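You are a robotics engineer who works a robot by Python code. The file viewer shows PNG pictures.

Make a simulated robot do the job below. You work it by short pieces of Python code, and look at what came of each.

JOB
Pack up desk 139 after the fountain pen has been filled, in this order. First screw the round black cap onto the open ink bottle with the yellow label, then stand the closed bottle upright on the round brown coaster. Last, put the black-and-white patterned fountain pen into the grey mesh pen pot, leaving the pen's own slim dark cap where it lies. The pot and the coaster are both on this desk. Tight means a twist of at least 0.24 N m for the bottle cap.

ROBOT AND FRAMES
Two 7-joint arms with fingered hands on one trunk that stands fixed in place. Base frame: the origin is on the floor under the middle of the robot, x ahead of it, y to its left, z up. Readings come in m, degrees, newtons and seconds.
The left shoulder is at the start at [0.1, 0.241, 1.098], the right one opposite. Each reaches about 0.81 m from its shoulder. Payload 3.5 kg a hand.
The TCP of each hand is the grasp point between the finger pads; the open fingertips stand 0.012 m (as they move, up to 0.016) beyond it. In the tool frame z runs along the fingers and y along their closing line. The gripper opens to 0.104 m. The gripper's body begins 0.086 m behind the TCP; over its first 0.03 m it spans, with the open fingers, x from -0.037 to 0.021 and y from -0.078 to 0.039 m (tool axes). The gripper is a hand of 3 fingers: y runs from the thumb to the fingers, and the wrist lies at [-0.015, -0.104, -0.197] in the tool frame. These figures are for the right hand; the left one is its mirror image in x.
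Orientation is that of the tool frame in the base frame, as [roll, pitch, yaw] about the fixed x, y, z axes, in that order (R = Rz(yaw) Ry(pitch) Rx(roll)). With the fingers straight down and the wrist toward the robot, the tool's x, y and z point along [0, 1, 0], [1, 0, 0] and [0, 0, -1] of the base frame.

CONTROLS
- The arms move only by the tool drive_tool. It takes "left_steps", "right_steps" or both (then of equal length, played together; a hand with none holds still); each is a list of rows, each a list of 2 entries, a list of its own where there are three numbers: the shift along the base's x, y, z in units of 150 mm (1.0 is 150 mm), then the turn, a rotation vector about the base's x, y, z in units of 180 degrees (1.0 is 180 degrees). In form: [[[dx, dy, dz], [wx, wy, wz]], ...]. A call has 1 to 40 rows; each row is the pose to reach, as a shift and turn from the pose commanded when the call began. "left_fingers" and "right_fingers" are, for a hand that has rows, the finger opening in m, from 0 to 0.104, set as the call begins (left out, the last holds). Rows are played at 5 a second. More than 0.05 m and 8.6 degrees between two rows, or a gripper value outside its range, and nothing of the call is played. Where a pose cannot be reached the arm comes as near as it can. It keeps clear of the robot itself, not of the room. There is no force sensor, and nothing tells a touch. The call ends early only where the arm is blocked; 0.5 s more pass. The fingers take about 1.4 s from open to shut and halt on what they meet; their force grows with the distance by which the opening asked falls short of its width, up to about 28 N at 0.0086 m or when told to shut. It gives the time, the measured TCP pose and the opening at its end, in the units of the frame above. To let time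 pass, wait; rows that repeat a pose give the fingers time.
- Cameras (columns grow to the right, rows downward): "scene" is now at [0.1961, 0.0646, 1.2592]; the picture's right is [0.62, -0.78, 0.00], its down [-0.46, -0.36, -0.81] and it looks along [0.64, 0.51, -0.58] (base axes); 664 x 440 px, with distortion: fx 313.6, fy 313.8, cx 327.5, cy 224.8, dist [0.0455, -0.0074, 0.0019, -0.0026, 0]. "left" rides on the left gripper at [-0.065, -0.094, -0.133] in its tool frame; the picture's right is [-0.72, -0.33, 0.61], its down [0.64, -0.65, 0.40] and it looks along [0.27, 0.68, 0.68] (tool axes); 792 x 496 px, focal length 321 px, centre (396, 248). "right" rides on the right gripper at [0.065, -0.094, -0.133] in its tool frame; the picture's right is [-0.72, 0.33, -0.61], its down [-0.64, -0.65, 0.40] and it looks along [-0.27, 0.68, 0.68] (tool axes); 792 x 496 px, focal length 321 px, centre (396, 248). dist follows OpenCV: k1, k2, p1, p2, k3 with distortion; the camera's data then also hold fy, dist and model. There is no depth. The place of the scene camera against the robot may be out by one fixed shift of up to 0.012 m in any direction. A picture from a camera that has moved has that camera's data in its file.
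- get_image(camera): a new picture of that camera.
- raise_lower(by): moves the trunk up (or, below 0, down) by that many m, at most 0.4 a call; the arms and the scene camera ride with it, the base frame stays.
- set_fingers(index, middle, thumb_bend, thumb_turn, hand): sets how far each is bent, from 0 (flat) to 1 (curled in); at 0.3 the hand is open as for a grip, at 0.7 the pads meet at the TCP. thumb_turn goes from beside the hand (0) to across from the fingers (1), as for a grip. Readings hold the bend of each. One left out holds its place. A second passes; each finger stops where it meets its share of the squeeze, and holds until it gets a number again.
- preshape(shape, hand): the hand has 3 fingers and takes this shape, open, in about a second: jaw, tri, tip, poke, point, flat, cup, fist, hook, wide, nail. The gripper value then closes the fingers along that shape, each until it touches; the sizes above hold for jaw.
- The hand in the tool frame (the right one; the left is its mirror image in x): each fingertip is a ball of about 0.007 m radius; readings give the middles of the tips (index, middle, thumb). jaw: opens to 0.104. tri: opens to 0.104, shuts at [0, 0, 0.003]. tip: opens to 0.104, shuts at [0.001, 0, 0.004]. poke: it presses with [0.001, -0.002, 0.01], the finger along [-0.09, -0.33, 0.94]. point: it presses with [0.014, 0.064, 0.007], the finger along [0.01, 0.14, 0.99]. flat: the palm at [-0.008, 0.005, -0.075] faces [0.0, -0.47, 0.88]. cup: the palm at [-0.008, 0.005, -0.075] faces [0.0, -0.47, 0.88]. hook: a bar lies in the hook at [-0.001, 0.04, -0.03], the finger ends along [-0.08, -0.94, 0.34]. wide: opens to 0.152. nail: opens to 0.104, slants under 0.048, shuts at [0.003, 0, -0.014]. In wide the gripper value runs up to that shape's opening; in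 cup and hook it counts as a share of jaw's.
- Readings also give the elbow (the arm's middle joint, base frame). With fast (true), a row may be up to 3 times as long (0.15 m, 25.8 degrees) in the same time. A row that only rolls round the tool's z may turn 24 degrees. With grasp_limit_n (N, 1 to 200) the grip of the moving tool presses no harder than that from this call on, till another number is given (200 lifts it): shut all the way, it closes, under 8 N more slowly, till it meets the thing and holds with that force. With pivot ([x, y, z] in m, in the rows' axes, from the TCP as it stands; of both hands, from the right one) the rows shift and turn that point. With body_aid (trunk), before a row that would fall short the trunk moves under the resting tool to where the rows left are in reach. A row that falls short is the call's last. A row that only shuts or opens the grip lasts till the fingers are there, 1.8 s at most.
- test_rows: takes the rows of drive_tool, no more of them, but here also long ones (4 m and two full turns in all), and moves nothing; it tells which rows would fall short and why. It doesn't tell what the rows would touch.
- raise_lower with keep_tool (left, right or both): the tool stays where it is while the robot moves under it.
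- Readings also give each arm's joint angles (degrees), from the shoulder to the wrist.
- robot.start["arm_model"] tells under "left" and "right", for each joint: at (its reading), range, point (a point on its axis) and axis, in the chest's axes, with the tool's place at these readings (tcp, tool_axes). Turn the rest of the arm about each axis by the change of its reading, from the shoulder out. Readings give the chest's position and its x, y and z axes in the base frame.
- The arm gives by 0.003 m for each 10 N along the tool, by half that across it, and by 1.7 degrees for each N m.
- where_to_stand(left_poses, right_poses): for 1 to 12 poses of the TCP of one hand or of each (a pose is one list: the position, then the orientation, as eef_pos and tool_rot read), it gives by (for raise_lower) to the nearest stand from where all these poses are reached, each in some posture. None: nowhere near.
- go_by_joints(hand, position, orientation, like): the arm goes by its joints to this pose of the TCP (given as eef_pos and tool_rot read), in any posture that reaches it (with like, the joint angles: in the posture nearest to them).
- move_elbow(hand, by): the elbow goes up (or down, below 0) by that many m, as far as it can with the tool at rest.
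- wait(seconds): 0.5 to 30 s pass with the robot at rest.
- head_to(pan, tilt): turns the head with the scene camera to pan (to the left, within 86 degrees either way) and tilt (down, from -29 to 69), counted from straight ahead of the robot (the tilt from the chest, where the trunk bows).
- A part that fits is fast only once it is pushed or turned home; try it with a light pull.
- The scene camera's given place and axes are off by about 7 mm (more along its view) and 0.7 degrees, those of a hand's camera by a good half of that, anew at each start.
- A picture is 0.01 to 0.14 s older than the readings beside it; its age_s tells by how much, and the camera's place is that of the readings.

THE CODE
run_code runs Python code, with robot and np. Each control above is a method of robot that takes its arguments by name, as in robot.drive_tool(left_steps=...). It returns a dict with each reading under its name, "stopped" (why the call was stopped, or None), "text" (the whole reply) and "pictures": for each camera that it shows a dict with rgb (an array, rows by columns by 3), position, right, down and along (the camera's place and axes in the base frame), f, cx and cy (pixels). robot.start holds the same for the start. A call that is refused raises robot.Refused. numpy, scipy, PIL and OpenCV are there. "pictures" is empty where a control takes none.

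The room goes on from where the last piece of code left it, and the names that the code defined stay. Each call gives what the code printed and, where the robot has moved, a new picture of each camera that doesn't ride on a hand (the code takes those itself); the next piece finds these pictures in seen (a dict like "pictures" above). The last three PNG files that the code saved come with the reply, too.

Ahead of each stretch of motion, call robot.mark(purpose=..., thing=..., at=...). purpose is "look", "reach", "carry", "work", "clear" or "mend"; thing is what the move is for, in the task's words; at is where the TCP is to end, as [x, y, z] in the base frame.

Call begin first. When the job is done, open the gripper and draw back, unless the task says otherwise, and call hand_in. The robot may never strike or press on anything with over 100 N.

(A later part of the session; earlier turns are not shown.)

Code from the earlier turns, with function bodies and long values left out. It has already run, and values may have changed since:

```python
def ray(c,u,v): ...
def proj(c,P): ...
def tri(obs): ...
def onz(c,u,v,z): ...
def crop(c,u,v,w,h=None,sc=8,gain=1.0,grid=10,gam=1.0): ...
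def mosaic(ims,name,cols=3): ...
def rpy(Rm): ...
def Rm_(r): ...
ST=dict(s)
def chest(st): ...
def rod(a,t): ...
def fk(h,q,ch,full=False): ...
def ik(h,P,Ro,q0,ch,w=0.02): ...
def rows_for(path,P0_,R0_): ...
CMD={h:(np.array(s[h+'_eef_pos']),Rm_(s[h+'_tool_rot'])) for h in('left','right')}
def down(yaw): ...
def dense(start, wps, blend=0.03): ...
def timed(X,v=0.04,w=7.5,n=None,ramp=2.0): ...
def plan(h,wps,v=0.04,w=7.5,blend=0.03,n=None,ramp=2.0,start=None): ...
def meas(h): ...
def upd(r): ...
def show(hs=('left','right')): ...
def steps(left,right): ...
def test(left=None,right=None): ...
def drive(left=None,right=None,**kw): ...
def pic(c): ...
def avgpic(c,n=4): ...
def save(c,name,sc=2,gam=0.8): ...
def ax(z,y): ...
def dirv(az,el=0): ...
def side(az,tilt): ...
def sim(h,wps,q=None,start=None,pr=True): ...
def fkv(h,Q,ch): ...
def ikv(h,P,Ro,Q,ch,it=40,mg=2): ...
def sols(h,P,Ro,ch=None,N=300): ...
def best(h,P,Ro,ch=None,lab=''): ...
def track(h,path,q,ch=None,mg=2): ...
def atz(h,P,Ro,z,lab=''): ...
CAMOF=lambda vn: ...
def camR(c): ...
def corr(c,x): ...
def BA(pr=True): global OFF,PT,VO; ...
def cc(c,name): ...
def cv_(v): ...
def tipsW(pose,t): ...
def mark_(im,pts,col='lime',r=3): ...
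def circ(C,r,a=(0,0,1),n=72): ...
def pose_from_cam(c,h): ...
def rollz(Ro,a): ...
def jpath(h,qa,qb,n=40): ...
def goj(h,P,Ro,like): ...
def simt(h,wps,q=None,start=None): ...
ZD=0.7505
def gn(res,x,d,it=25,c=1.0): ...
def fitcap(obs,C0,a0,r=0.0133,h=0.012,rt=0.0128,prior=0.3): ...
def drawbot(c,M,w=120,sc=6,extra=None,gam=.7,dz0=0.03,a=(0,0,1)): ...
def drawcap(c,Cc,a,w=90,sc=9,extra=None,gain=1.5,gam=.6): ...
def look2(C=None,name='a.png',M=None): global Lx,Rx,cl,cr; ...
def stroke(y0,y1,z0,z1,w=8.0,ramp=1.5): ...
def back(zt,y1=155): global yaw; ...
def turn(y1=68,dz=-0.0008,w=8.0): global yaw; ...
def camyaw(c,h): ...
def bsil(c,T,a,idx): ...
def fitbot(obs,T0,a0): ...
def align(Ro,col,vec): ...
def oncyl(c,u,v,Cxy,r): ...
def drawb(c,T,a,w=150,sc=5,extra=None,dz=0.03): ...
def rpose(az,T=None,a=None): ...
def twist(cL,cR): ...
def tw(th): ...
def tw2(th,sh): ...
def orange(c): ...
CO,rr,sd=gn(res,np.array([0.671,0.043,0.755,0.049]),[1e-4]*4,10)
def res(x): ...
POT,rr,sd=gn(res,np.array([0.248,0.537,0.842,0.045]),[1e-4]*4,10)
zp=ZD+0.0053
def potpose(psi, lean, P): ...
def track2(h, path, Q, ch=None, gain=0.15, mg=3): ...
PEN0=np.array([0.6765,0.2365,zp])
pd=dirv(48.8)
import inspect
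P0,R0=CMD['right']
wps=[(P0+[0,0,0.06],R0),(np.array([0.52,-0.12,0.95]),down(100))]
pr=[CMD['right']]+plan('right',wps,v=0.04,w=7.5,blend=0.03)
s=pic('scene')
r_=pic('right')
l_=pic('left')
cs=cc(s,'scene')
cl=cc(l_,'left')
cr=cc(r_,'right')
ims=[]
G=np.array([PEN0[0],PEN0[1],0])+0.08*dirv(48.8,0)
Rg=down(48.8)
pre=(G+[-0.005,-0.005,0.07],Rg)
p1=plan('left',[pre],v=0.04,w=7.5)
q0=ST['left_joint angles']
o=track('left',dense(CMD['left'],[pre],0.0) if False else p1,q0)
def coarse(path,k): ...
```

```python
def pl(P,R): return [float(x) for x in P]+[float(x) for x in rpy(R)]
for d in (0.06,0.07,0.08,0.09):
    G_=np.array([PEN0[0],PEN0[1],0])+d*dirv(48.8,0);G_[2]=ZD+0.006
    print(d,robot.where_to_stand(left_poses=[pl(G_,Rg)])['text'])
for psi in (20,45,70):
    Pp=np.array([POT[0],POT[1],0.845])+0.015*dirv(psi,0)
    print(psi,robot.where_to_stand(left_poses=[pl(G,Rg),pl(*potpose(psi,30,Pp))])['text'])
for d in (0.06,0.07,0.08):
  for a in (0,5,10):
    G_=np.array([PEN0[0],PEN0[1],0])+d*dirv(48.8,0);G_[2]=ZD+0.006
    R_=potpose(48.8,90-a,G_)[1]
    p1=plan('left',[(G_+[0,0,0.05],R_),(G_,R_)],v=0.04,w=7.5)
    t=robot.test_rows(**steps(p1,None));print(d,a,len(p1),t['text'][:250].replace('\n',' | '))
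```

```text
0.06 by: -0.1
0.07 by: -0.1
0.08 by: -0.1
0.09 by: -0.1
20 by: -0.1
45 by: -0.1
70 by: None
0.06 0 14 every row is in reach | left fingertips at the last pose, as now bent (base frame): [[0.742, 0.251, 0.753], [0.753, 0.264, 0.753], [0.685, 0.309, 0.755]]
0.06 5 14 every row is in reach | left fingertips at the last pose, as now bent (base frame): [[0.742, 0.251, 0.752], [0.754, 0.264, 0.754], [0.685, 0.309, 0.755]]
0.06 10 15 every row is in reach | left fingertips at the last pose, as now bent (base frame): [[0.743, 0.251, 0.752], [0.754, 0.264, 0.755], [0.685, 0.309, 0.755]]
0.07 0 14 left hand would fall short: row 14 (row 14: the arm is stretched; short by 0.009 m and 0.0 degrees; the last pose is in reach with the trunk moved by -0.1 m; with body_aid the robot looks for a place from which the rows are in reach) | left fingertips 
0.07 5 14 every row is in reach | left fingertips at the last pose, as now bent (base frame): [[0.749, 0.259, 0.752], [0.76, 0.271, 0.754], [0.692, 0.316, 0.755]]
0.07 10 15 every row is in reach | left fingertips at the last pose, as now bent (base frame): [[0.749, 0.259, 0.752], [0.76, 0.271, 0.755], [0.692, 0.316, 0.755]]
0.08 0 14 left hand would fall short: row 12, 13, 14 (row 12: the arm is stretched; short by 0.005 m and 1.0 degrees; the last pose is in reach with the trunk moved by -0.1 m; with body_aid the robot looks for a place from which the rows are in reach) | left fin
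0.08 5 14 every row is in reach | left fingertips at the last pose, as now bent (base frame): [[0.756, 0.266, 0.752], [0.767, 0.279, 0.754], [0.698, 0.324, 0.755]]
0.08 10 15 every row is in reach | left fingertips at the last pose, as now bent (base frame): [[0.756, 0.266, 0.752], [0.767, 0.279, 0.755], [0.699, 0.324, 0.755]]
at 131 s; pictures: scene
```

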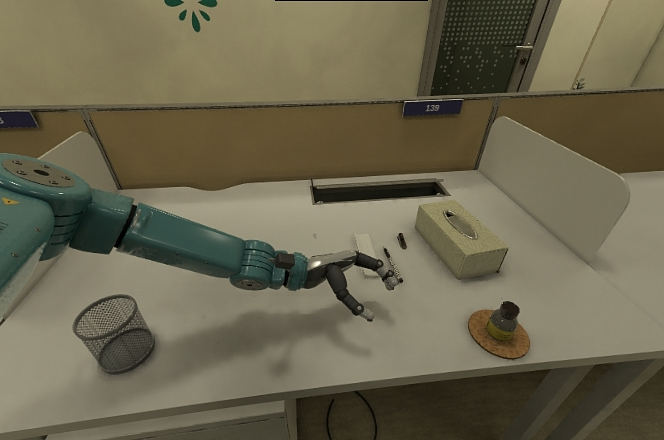

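```python
Rg=potpose(48.8,84,G)[1];G=np.array([PEN0[0],PEN0[1],0])+0.078*dirv(48.8,0);G[2]=ZD+0.006
p1=plan('left',[(G+[0,0,0.05],Rg),(G,Rg)],v=0.04,w=7.5)
def carry(psi,lean,off=0.015,zt=0.85):
    Pp=np.array([POT[0],POT[1],zt])+off*dirv(psi,0)
    A=potpose(psi,lean,Pp+[0,0,0.095]);B=potpose(psi,lean,Pp)
    up=(G+[-0.005,-0.005,0.06],Rg)
    mid=(np.array([0.55,0.39,0.92]),potpose((psi+48.8)/2,60,[0,0,0])[1])
    return plan('left',[up,mid,A,B],start=(G,Rg),v=0.04,w=7.5)
for psi in [0,15,30,45,60]:
  for lean in [20,30,40]:
    p2=carry(psi,lean)
    rows=coarse(p1,2)+p2
    t=robot.test_rows(**steps(rows,None));print(psi,lean,len(rows),t['text'].split('\n')[0][:300])
o=track('left',p1,q0);qg=o[-1][0];print(qg.round(0),o[-1][1])
for psi,lean in [(15,30),(30,30),(45,30)]:
    p2=carry(psi,lean)
    Q,E,Mg,hist=track2('left',p2,[qg])
    print(psi,lean,E,Mg)
    for (Qh,pts),p in list(zip(hist,p2))[::2]: print('  ',p[0].round(2),Qh[0].round(0),pts[0,3].round(2),pts[0,5].round(2))
```

```text
0 20 27 every row is in reach
0 30 27 every row is in reach
0 40 27 every row is in reach
15 20 27 every row is in reach
15 30 27 every row is in reach
15 40 27 every row is in reach
30 20 27 every row is in reach
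30 30 27 left hand would fall short: row 23 (row 23: joint 2 at its end (1 is at the shoulder); short by 0.016 m and 1.0 degrees; another posture of the arm reaches the last pose; with body_aid the robot looks for a place from which the rows are in reach)
30 40 27 left hand would fall short: row 24 (row 24: joint 2 at its end (1 is at the shoulder); short by 0.029 m and 2.0 degrees; another posture of the arm reaches the last pose; with body_aid the robot looks for a place from which the rows are in reach)
45 20 27 left hand would fall short: row 21, 22, 23, 24, 25, 26, 27 (row 21: joint 4 at its end (1 is at the shoulder); short by 0.04 m and 5.0 degrees; another posture of the arm reaches the last pose; with body_aid the robot looks for a place from which the rows are in reach)
45 30 27 every row is in reach
45 40 27 left hand would fall short: row 23, 24, 25 (row 23: joint 2 at its end (1 is at the shoulder); short by 0.017 m and 1.0 degrees; another posture of the arm reaches the last pose; with body_aid the robot looks for a place from which the rows are in reach)
60 20 27 left hand would fall short: row 19, 20, 21, 22, 23, 24, 25, 26, 27 (row 19: joint 4 at its end (1 is at the shoulder); short by 0.009 m and 1.0 degrees; another posture of the arm reaches the last pose; with body_aid the robot looks for a place from which the rows are in reach)
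60 30 27 left hand would fall short: row 20, 21, 22, 23, 24, 25, 26, 27 (row 20: joint 4 at its end (1 is at the shoulder); short by 0.029 m and 3.0 degrees; another posture of the arm reaches the last pose; with body_aid the robot looks for a place from which the rows are in reach)
60 40 27 left hand would fall short: row 21, 22, 23, 24, 25 (row 21: joint 4 at its end (1 is at the shoulder); short by 0.03 m and 2.0 degrees; another posture of the arm reaches the last pose; with body_aid the robot looks for a place from which the rows are in reach)
[  99.   20. -142.   28.   -6.   38.  111.] 7.189659720665166e-10
15 30 [0.0704] [3.]
   [0.73 0.29 0.77] [ 101.   22. -141.   32.   -9.   37.  113.] [0.39 0.34 1.07] [0.64 0.36 0.96]
   [0.71 0.3  0.83] [ 117.   30. -144.   56.  -19.   29.  121.] [0.37 0.38 1.14] [0.62 0.36 1.02]
   [0.65 0.33 0.86] [ 133.   46. -144.   84.  -44.   19.  131.] [0.31 0.44 1.19] [0.55 0.37 1.07]
   [0.59 0.37 0.9 ] [ 143.   65. -144.  102.  -79.   26.  145.] [0.22 0.51 1.17] [0.47 0.41 1.08]
   [0.53 0.4  0.92] [ 154.   89. -142.  116.  -92.   41.  137.] [0.13 0.54 1.1 ] [0.39 0.45 1.1 ]
   [0.46 0.44 0.93] [ 154.  115. -128.  125.  -92.   57.  117.] [0.05 0.52 1.  ] [0.31 0.48 1.09]
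   [0.39 0.47 0.93] [ 148.  133. -113.  128.  -82.   65.   94.] [-0.02  0.48  0.96] [0.23 0.52 1.08]
   [0.32 0.51 0.94] [ 145.  144. -101.  124.  -68.   74.   72.] [-0.07  0.44  0.94] [0.15 0.56 1.07]
   [0.26 0.54 0.93] [141. 144. -97. 116. -58.  81.  51.] [-0.08  0.44  0.96] [0.12 0.6  1.07]
   [0.26 0.54 0.86] [ 133.  144. -109.  112.  -54.   70.   34.] [-0.09  0.44  0.98] [0.13 0.6  1.  ]
30 30 [0.1167] [3.]
   [0.73 0.29 0.77] [ 101.   22. -141.   32.   -9.   37.  113.] [0.39 0.34 1.07] [0.64 0.36 0.96]
   [0.71 0.3  0.83] [ 117.   30. -144.   56.  -20.   28.  122.] [0.37 0.38 1.14] [0.62 0.36 1.02]
   [0.65 0.33 0.86] [ 135.   44. -144.   86.  -50.   17.  141.] [0.31 0.44 1.2 ] [0.55 0.36 1.09]
   [0.59 0.37 0.9 ] [ 143.   65. -144.  104.  -93.   27.  163.] [0.22 0.51 1.17] [0.47 0.4  1.08]
   [0.53 0.4  0.92] [ 154.   89. -142.  120. -105.   43.  155.] [0.13 0.54 1.1 ] [0.39 0.43 1.1 ]
   [0.46 0.44 0.93] [ 153.  115. -129.  130. -106.   56.  135.] [0.05 0.52 1.01] [0.3  0.46 1.09]
   [0.39 0.47 0.93] [ 145.  134. -113.  135.  -96.   60.  112.] [-0.03  0.48  0.96] [0.22 0.49 1.08]
   [0.32 0.51 0.94] [ 139.  144. -101.  134.  -79.   61.   86.] [-0.08  0.44  0.96] [0.16 0.52 1.08]
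   [0.26 0.54 0.93] [134. 144. -97. 129. -64.  63.  59.] [-0.09  0.44  0.98] [0.15 0.54 1.09]
   [0.26 0.54 0.86] [ 120.  144. -113.  123.  -51.   45.   36.] [-0.12  0.44  1.02] [0.14 0.55 1.  ]
45 30 [0.1534] [3.]
   [0.73 0.29 0.77] [ 101.   22. -141.   32.   -9.   37.  113.] [0.39 0.34 1.07] [0.64 0.36 0.96]
   [0.71 0.3  0.83] [ 117.   30. -144.   57.  -21.   28.  124.] [0.37 0.38 1.14] [0.62 0.36 1.03]
   [0.65 0.33 0.86] [ 139.   43. -144.   89.  -56.   15.  151.] [0.3  0.43 1.21] [0.54 0.34 1.11]
   [0.59 0.37 0.9 ] [ 140.   66. -139.  106. -105.   32.  169.] [0.23 0.51 1.16] [0.46 0.39 1.08]
   [0.52 0.4  0.92] [ 143.   88. -132.  123. -117.   47.  169.] [0.14 0.54 1.11] [0.38 0.41 1.1 ]
   [0.46 0.44 0.93] [ 142.  110. -123.  135. -120.   55.  156.] [0.05 0.53 1.03] [0.3  0.43 1.09]
   [0.39 0.48 0.93] [ 137.  131. -112.  141. -113.   54.  135.] [-0.04  0.48  0.99] [0.22 0.46 1.08]
   [0.32 0.51 0.94] [ 128.  144. -101.  141.  -96.   46.  108.] [-0.1   0.44  1.  ] [0.16 0.48 1.08]
   [0.26 0.54 0.93] [ 118.  144. -102.  141.  -69.   36.   68.] [-0.12  0.44  1.04] [0.16 0.48 1.06]
   [0.26 0.54 0.86] [ 108.  144. -119.  133.  -50.   19.   40.] [-0.13  0.44  1.06] [0.13 0.5  0.98]
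at 131 s; pictures: scene
```

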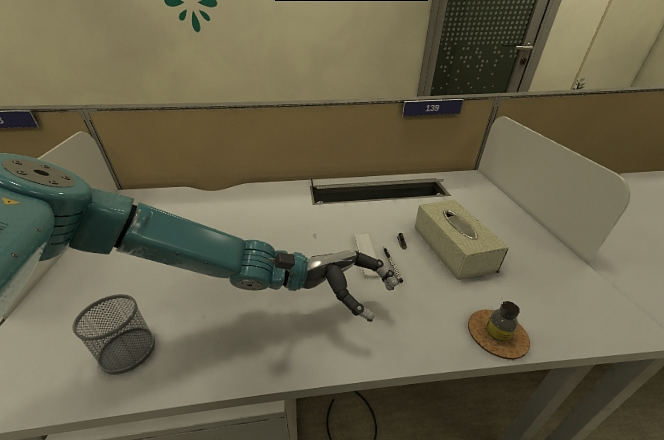

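```python
pre=(G+[0,0,0.05],Rg)
p1=plan('left',[(G+[-0.02,-0.01,0.085],Rg),pre],v=0.04,w=7.5,blend=0.03)
t=test(left=p1)
assert 'every row is in reach' in t['text']
robot.mark(purpose="reach",thing="black-and-white patterned fountain pen",at=[float(x) for x in G])
r=robot.preshape(shape='nail',hand='left');upd(r);show(['left'])
r=drive(left=p1,left_fingers=0.026)
l_=pic('left');r_=pic('right');s=pic('scene');save(l_,'l.png',sc=2);save(r_,'r.png',sc=2)
```

```text
every row is in reach
left fingertips at the last pose, as now bent (base frame): [[0.754, 0.265, 0.802], [0.765, 0.277, 0.804], [0.697, 0.322, 0.805]]
t 132.4 stopped None chest [0.0807, -0.0002, 1.103]
left [0.5514, 0.2242, 0.8294] [169.3, 65.8, 82.8] w 0.0922 err mm [-0.2 -0.2  1.5] deg [-0.07  0.04 -0.16]
   q [92.8, 66.7, -118.9, 97.0, 49.8, 23.7, 95.9] elbow [0.2379, 0.5081, 1.0596] tips [[-0.0004, 0.0579, 0.0015], [0.009, -0.0036, -0.0444], [-0.0004, -0.0588, 0.002]]
t 136.1 stopped None chest [0.0807, -0.0002, 1.103]
left [0.7295, 0.2947, 0.8078] [-179.9, -6.1, 48.7] w 0.0259 err mm [ 1.6 -0.5  1.3] deg [ 0.14  0.01 -0.09]
   q [103.6, 27.7, -123.7, 38.1, -35.8, 39.6, 126.4] elbow [0.3784, 0.3612, 1.0839] tips [[-0.0022, 0.0198, -0.0135], [0.0092, -0.0039, -0.0473], [-0.0014, -0.0219, -0.0148]]
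at 136 s; pictures: scene, l.png, r.png
```

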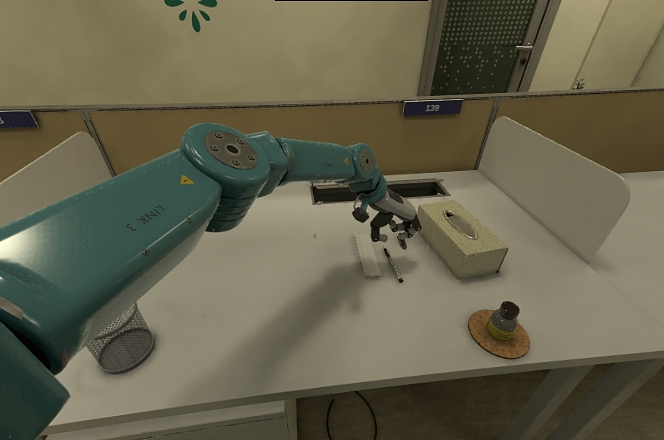

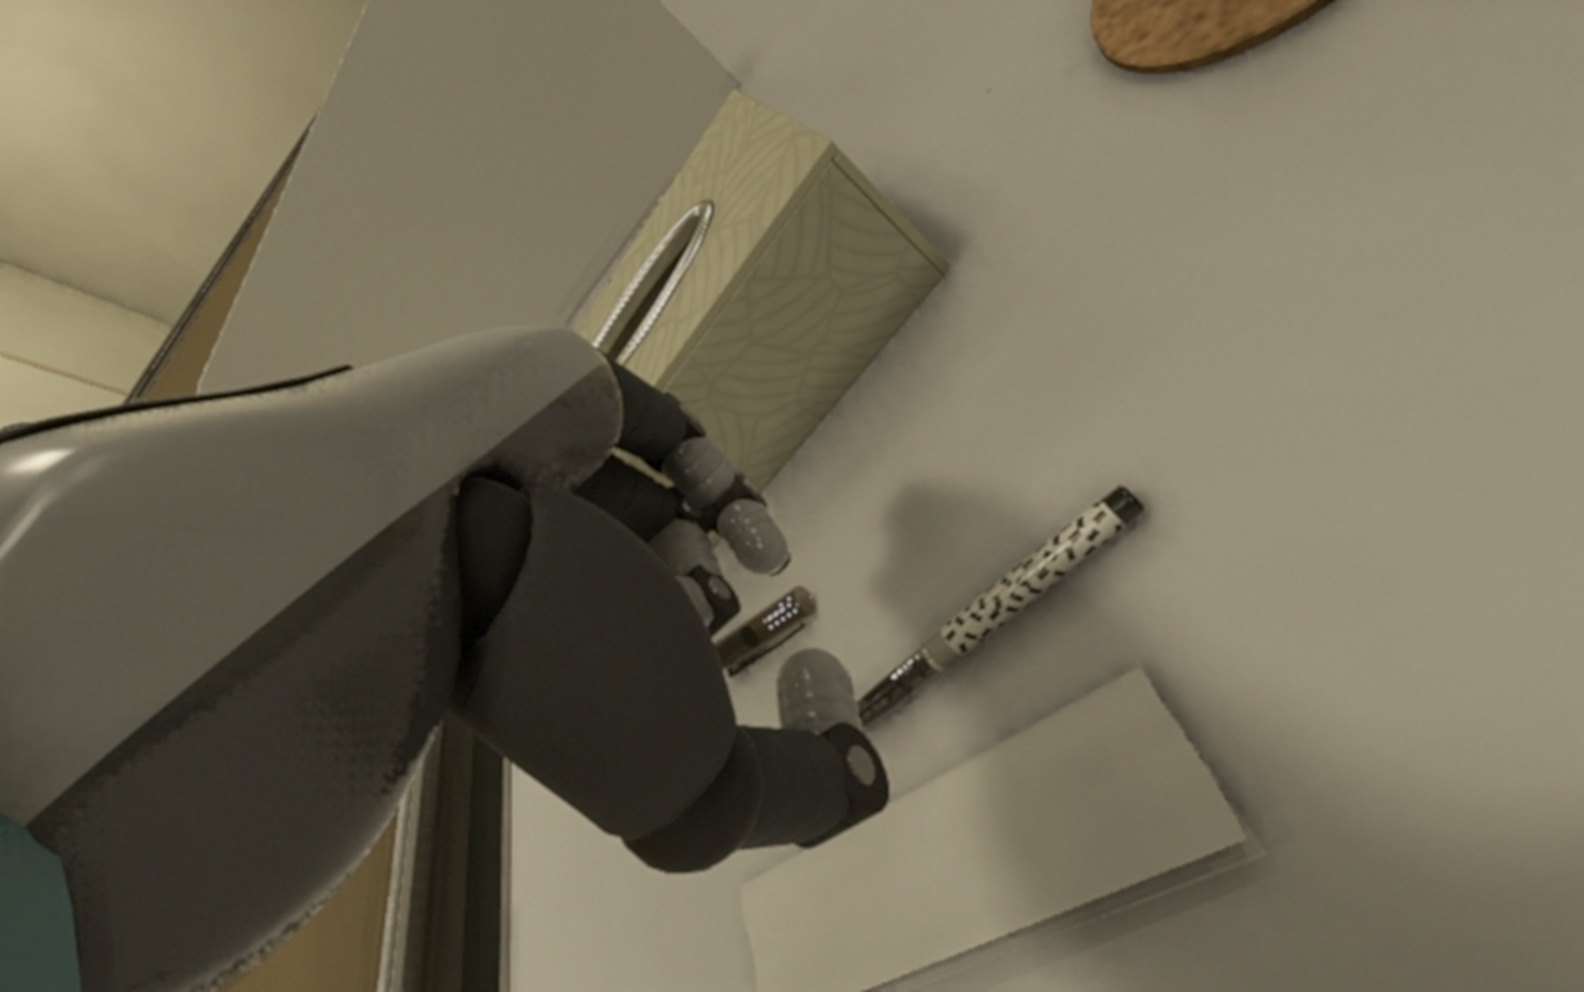

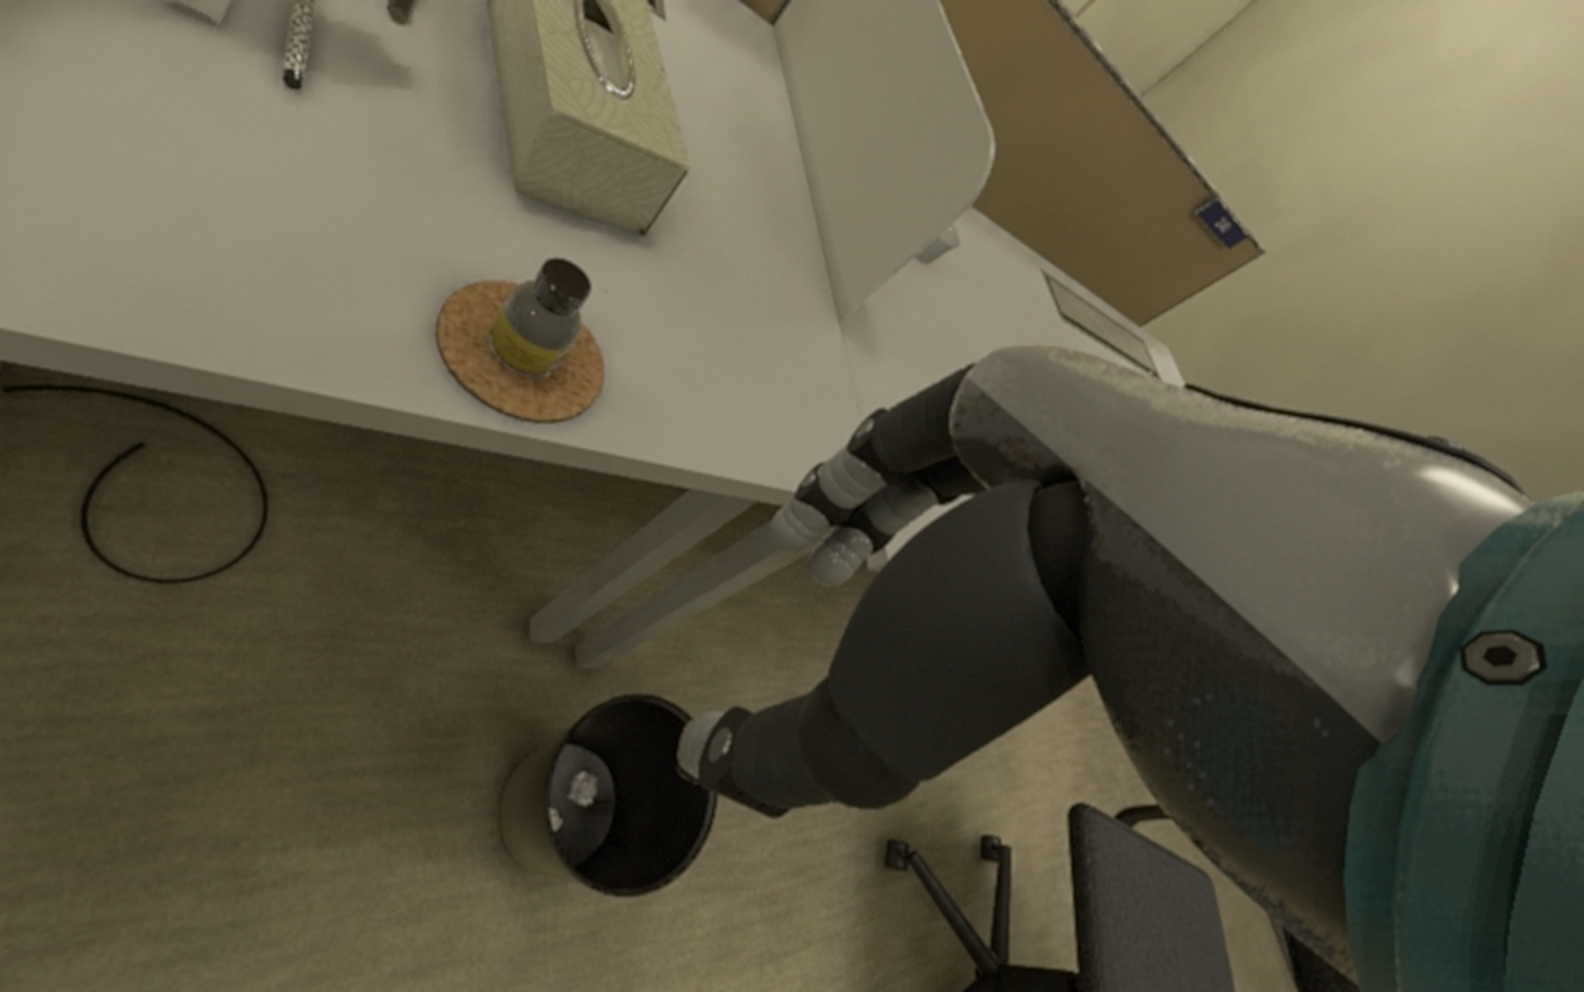

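```python
cl=cc(l_,'left')
im=crop(cl,480,300,240,160,sc=7,gam=0.7)
line=np.array([PEN0+d*pd for d in np.arange(0,0.121,0.01)])
mark_(im,proj(cl,line),r=2)
P_,R_=meas('left');tp=np.array(ST['left_fingertips'])
mark_(im,proj(cl,tipsW((P_,R_),tp)),col='red')
im.save('a.png')
im=crop(cl,400,305,110,130,sc=9,gam=0.6);mark_(im,proj(cl,tipsW((P_,R_),tp)),col='red');im.save('b.png')
cs=cc(s,'scene');im=crop(cs,392,245,80,90,sc=11,gam=0.7);mark_(im,proj(cs,line),r=2);mark_(im,proj(cs,tipsW((P_,R_),tp)),col='red');im.save('c.png')
```

```text
at 136 s; pictures: a.png, b.png, c.png
```

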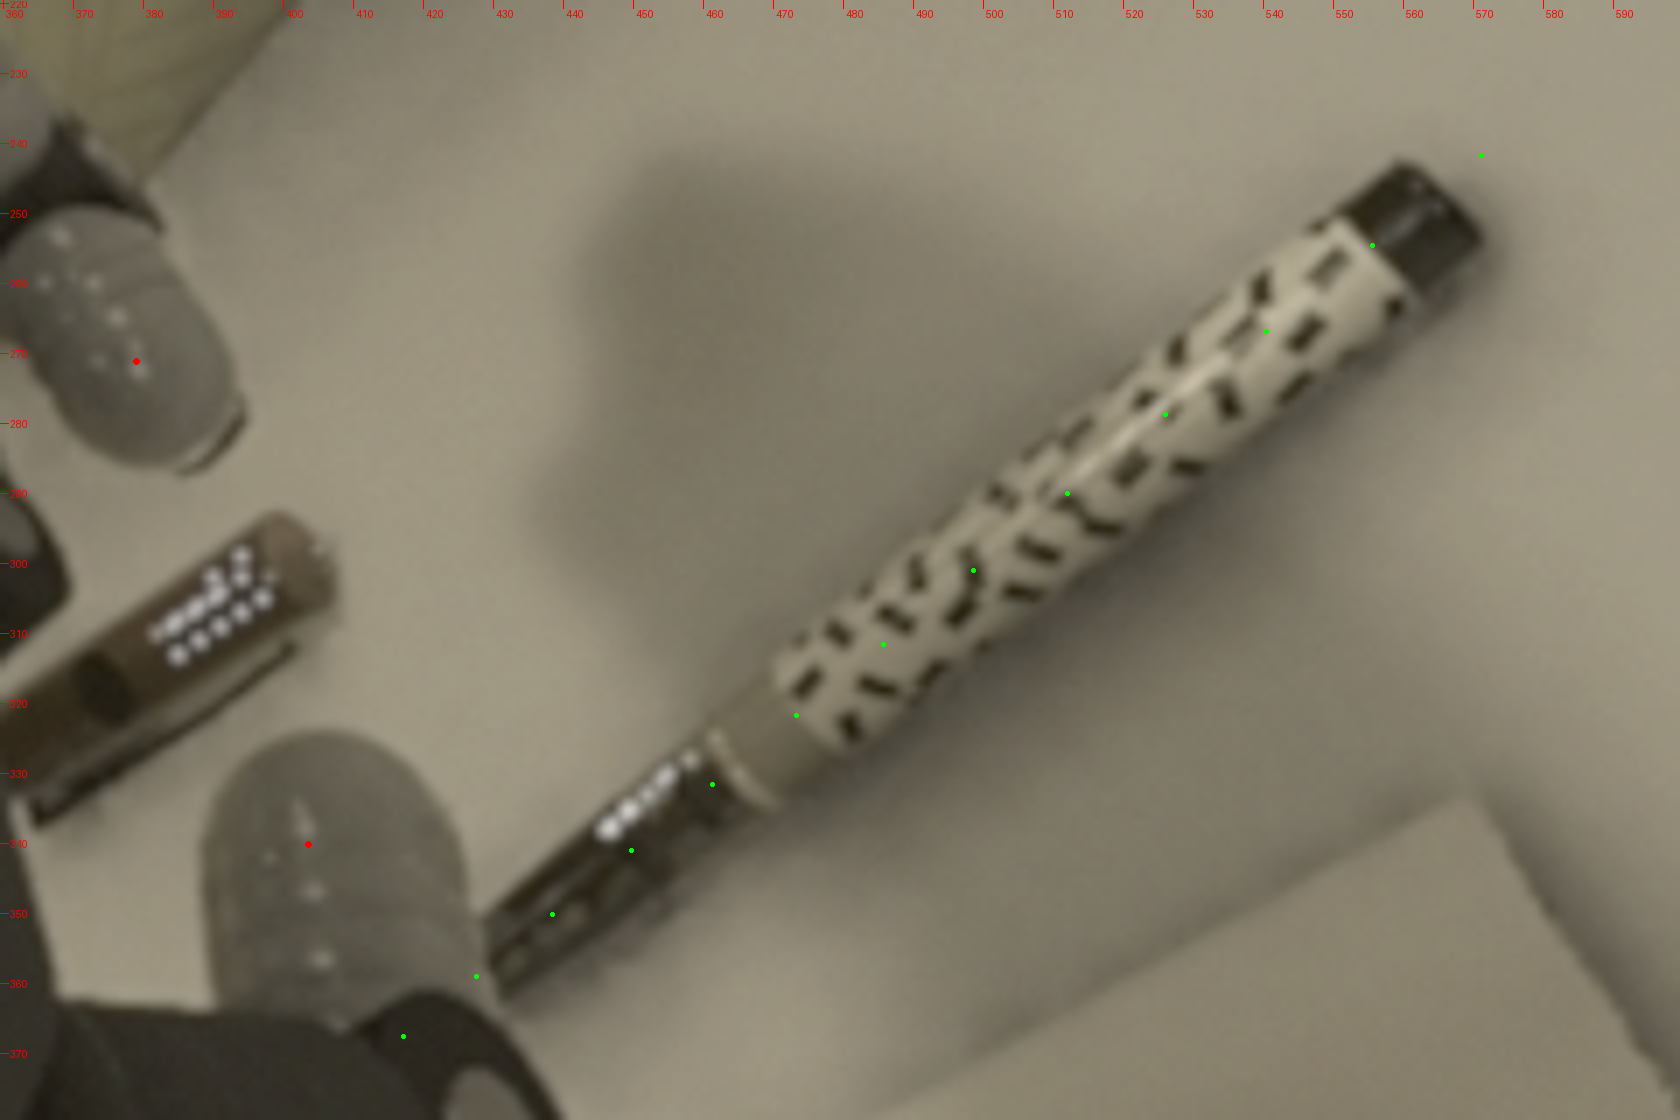

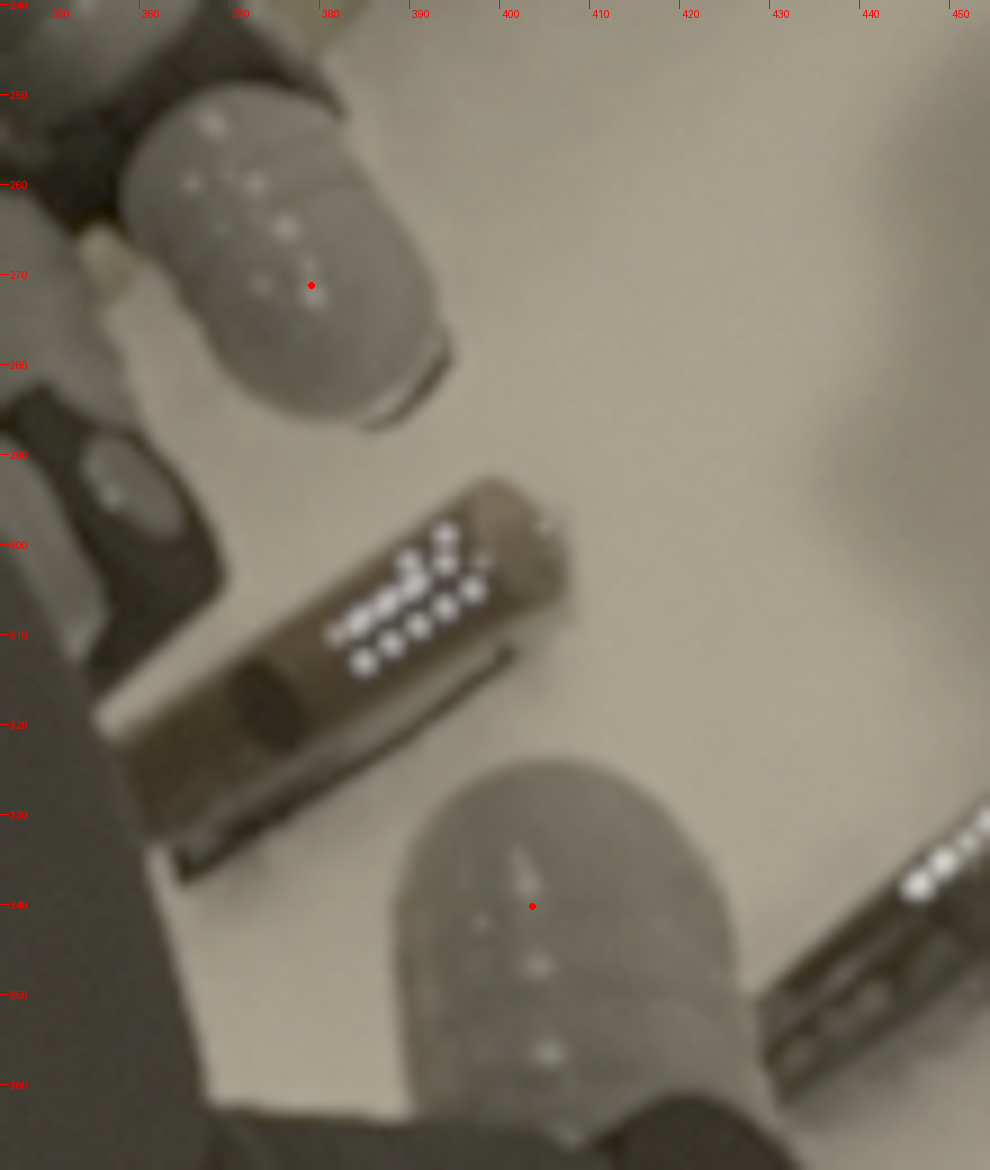

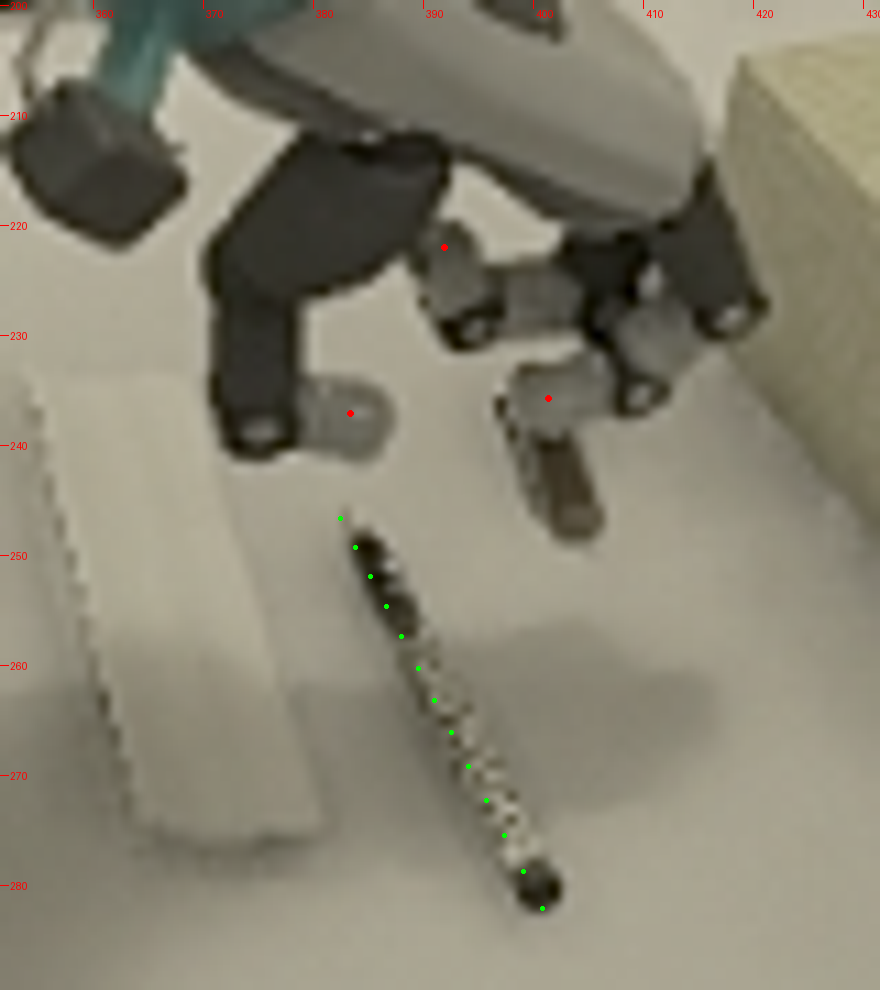

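```python
def toolc(X): return ((np.array(X)-P_)@R_).round(4)
X=tri([(cl,430,381),(cs,375,238.5)]) if 'c,u,v' in inspect.getsource(tri) else None
print(X)
nrm=np.array([-pd[1],pd[0],0])
def penc(X): return np.array([(X-PEN0)@pd,(X-PEN0)@nrm,X[2]]).round(4)
for z in (0.7505,0.754):
    print(z,[penc(onz(cl,u,v,z)) for u,v in [(569,333),(500,374),(445,402),(372,441)]])
    print(z,[penc(onz(cs,u,v,z)) for u,v in [(380.5,274),(376,255),(372,241)]])
for u,v in [(565.5,248),(555.5,256.5),(475,320.5),(465.5,329.5),(429.5,356.5)]: print(penc(onz(cl,u,v,zp)))
print(toolc(X[0] if isinstance(X,tuple) else X))
```

```text
(array([0.6894, 0.3163, 0.8271]), [0.0005, 0.0005])
0.7505 [array([0.0316, 0.0339, 0.7505]), array([0.0744, 0.0309, 0.7505]), array([0.1142, 0.0257, 0.7505]), array([0.1814, 0.0181, 0.7505])]
0.7505 [array([0.036 , 0.0328, 0.7505]), array([0.0989, 0.0228, 0.7505]), array([0.152 , 0.0162, 0.7505])]
0.754 [array([0.031, 0.035, 0.754]), array([0.073, 0.032, 0.754]), array([0.112 , 0.0269, 0.754 ]), array([0.1779, 0.0195, 0.754 ])]
0.754 [array([0.0326, 0.0343, 0.754 ]), array([0.0951, 0.0244, 0.754 ]), array([0.1479, 0.0178, 0.754 ])]
[0.0042 0.0007 0.7558]
[0.0107 0.0009 0.7558]
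[0.0686 0.0001 0.7558]
[0.0769 0.0007 0.7558]
[ 0.1079 -0.0005  0.7558]
[-0.0082 -0.0444 -0.0202]
at 136 s; pictures: none, as the robot has not moved
```

```python
tm=np.array([-0.0018,-0.001,-0.0141])
def gpose(d,a,h,lat=-0.0007):
    R=potpose(48.8,90-a,G)[1];M=PEN0+d*pd+lat*nrm;M[2]=ZD+h
    return (M-R@tm,R)
for d in (0.075,0.082):
  for a in (4,6,8,10,12):
    g=gpose(d,a,0.004);p=plan('left',[gpose(d,a,0.025),g],v=0.015,w=3)
    t=robot.test_rows(**steps(p,None));o=track('left',p,ST['left_joint angles'])
    print(d,a,len(p),t['text'].split('\n')[0][:120],o[-1][0].round(0),round(o[-1][1],4))
```

```text
0.075 4 7 left hand would fall short: row 6, 7 (row 6: the arm is stretched; short by 0.006 m and 0.0 degrees; the last pose is in [  89.   17. -115.   11.  -29.   47.  112.] 0.0031
0.075 6 7 every row is in reach [  90.   19. -117.   17.  -31.   43.  114.] 0.0
0.075 8 7 every row is in reach [  93.   23. -119.   27.  -34.   37.  118.] 0.0
0.075 10 7 every row is in reach [  95.   25. -122.   33.  -36.   33.  121.] 0.0
0.075 12 7 every row is in reach [  96.   26. -124.   37.  -38.   29.  124.] 0.0
0.082 4 7 left hand would fall short: row 5, 6, 7 (row 5: the arm is stretched; short by 0.014 m and 0.0 degrees; the last pose is [  91.   22. -114.   22.  -33.   43.  116.] 0.0112
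0.082 6 7 left hand would fall short: row 6, 7 (row 6: the arm is stretched; short by 0.009 m and 0.0 degrees; the last pose is in [  89.   17. -116.   11.  -30.   45.  112.] 0.0035
0.082 8 7 every row is in reach [  90.   18. -116.   15.  -31.   43.  113.] 0.0001
0.082 10 7 every row is in reach [  93.   23. -120.   26.  -34.   36.  117.] 0.0
0.082 12 7 every row is in reach [  95.   24. -122.   32.  -36.   31.  120.] 0.0
at 136 s; pictures: scene
```

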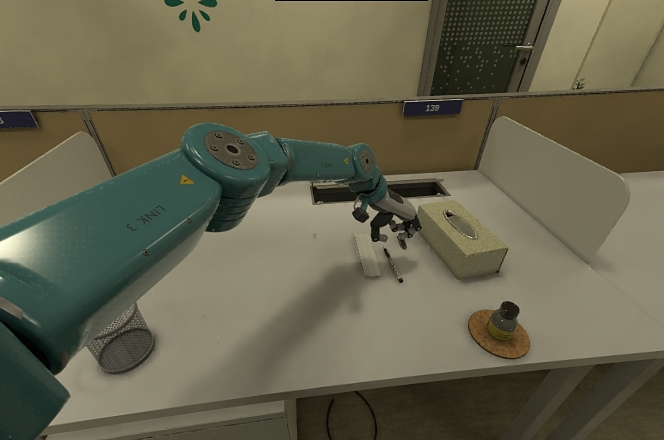

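```python
gp=lambda h:gpose(0.082,9.5,h,lat=0.0003)
p=plan('left',[gp(0.025),gp(0.0045)],v=0.014,w=3,blend=0.01)
print(np.array([x[0] for x in p]).round(4))
t=test(left=p);assert 'every row is in reach' in t['text']
robot.mark(purpose="reach",thing="black-and-white patterned fountain pen",at=[float(x) for x in p[-1][0]])
r=drive(left=p,left_fingers=0.022)
l_=pic('left');s=pic('scene');cl=cc(l_,'left');cs=cc(s,'scene')
P_,R_=meas('left');tp=np.array(ST['left_fingertips']);TW=tipsW((P_,R_),tp);print([penc(x) for x in TW])
im=crop(cl,430,300,240,180,sc=6,gam=0.7);mark_(im,proj(cl,line),r=2);mark_(im,proj(cl,TW),col='red');im.save('a.png')
im=crop(cs,392,255,80,70,sc=11,gam=0.7);mark_(im,proj(cs,line),r=2);mark_(im,proj(cs,TW),col='red');im.save('c.png')
```

```text
[[0.7283 0.2956 0.8033]
 [0.7296 0.2968 0.7936]
 [0.7313 0.2985 0.7806]
 [0.7329 0.3001 0.7677]
 [0.7337 0.3008 0.7546]
 [0.7337 0.3008 0.7447]
 [0.7337 0.3008 0.7414]]
every row is in reach
left fingertips at the last pose, as now bent (base frame): [[0.746, 0.284, 0.755], [0.731, 0.304, 0.789], [0.715, 0.311, 0.756]]
t 137.9 stopped None chest [0.0805, -0.0003, 1.1031]
left [0.7361, 0.3012, 0.7437] [179.8, -9.4, 48.9] w 0.023 err mm [2.4 0.4 2.3] deg [-0.21 -0.08  0.07]
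   q [92.5, 22.0, -118.5, 24.5, -33.9, 37.5, 116.5] elbow [0.3821, 0.3306, 1.0321] tips [[-0.0033, 0.0186, -0.0152], [0.0092, -0.0039, -0.0473], [-0.0013, -0.0195, -0.0146]]
[array([ 0.0822, -0.0208,  0.7582]), array([0.0893, 0.0018, 0.7919]), array([0.0842, 0.0173, 0.7578])]
at 138 s; pictures: scene, a.png, c.png
```

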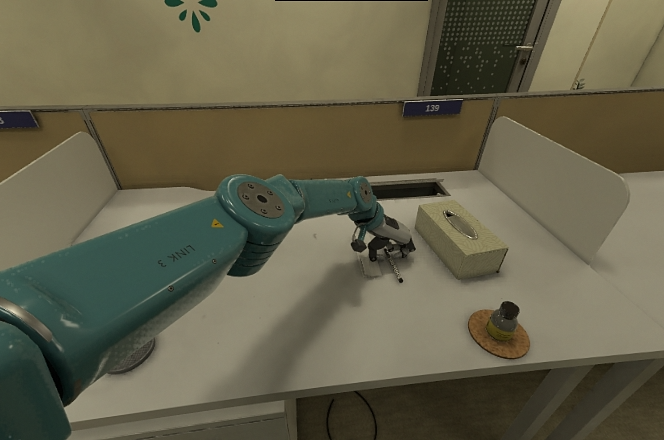

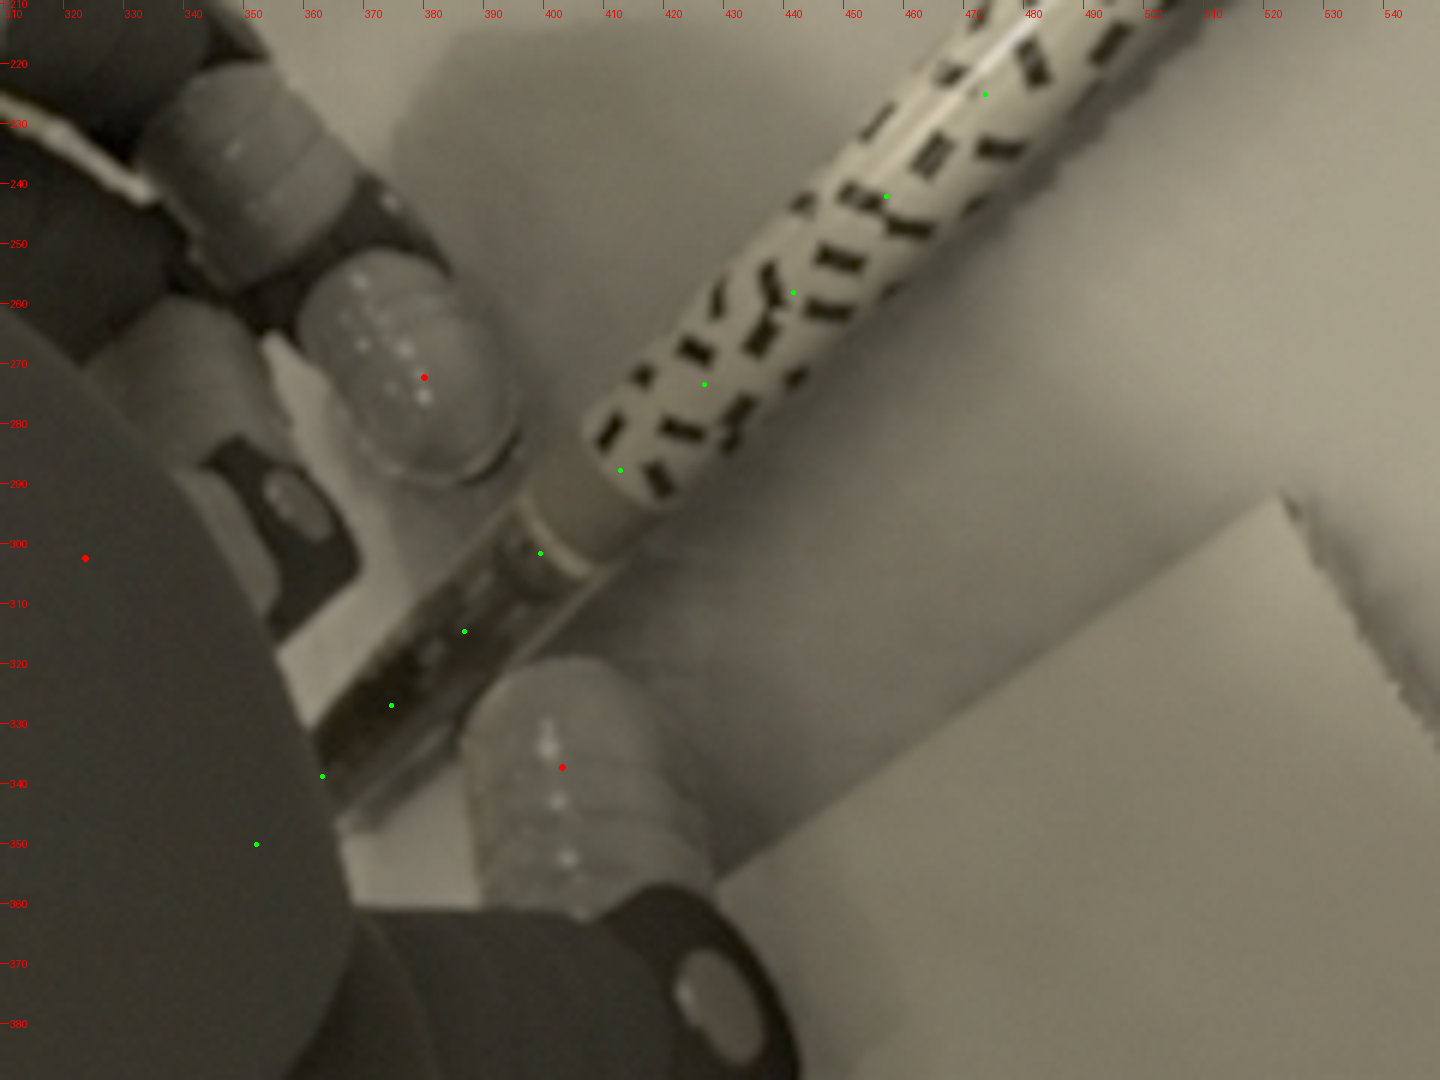

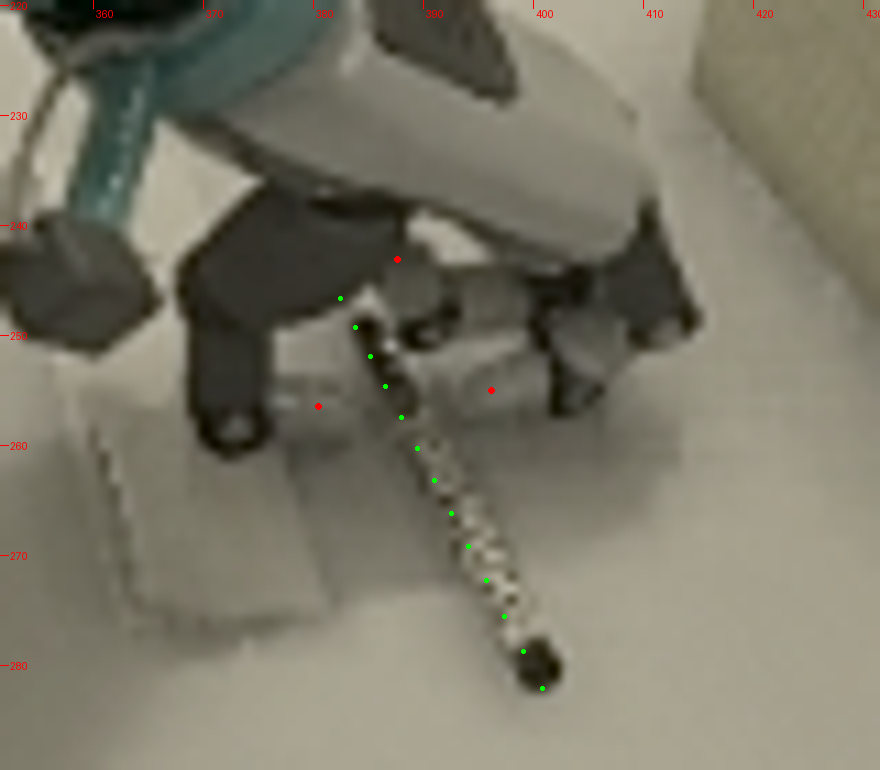

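```python
robot.mark(purpose="reach",thing="black-and-white patterned fountain pen",at=[float(x) for x in CMD['left'][0]])
r=drive(left=[CMD['left']],left_fingers=0.0,grasp_limit_n=5)
l_=pic('left');cl=cc(l_,'left')
P_,R_=meas('left');tp=np.array(ST['left_fingertips']);TW=tipsW((P_,R_),tp);print([penc(x) for x in TW])
im=crop(cl,430,280,260,200,sc=5,gam=0.7);mark_(im,proj(cl,line),r=2);mark_(im,proj(cl,TW),col='red');im.save('a.png')
w=ST['left_width']
if 0.004<w<0.016:
    P0,R0=CMD['left']
    robot.mark(purpose="carry",thing="black-and-white patterned fountain pen",at=[0.263,0.537,0.85])
    r=drive(left=[(P0+[0,0,0.008*k],R0) for k in (1,2,3,4)])
    l_=pic('left');s=pic('scene');cl=cc(l_,'left');cs=cc(s,'scene')
    P_,R_=meas('left');tp=np.array(ST['left_fingertips']);TW=tipsW((P_,R_),tp);print([penc(x) for x in TW])
    ln=line+[0,0,P_[2]-0.7437]
    im=crop(cl,430,280,260,200,sc=5,gam=0.7);mark_(im,proj(cl,ln),r=2);mark_(im,proj(cl,TW),col='red');im.save('b.png')
    im=crop(cs,392,250,80,80,sc=11,gam=0.7);mark_(im,proj(cs,ln),r=2);mark_(im,proj(cs,TW),col='red');im.save('c.png')
```

```text
t 138.7 stopped None chest [0.0803, -0.0005, 1.1031]
left [0.7354, 0.3, 0.7443] [179.7, -9.5, 48.9] w 0.013 err mm [ 1.7 -0.8  2.9] deg [-0.19 -0.22  0.05]
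   q [92.6, 22.0, -118.5, 24.5, -33.9, 37.5, 116.6] elbow [0.3821, 0.3306, 1.0321] tips [[-0.0029, 0.0114, -0.0138], [0.0092, -0.0039, -0.0473], [-0.0015, -0.0132, -0.0144]]
[array([ 0.0814, -0.0138,  0.7575]), array([0.0878, 0.0017, 0.7924]), array([0.0827, 0.0108, 0.7582])]
t 140.3 stopped None chest [0.0807, -0.0002, 1.103]
left [0.7334, 0.3003, 0.7739] [180.0, -9.3, 48.9] w 0.0043 err mm [-0.3 -0.5  0.5] deg [-0.15  0.13  0.1 ]
   q [99.0, 26.2, -122.4, 35.1, -36.8, 35.5, 123.3] elbow [0.3811, 0.3523, 1.0645] tips [[-0.0042, 0.0087, -0.0139], [0.0091, -0.004, -0.0544], [-0.0021, -0.012, -0.0149]]
[array([ 0.0791, -0.0095,  0.7869]), array([0.0857, 0.0032, 0.8291]), array([0.081 , 0.0112, 0.7883])]
at 140 s; pictures: scene, a.png, b.png, c.png
```

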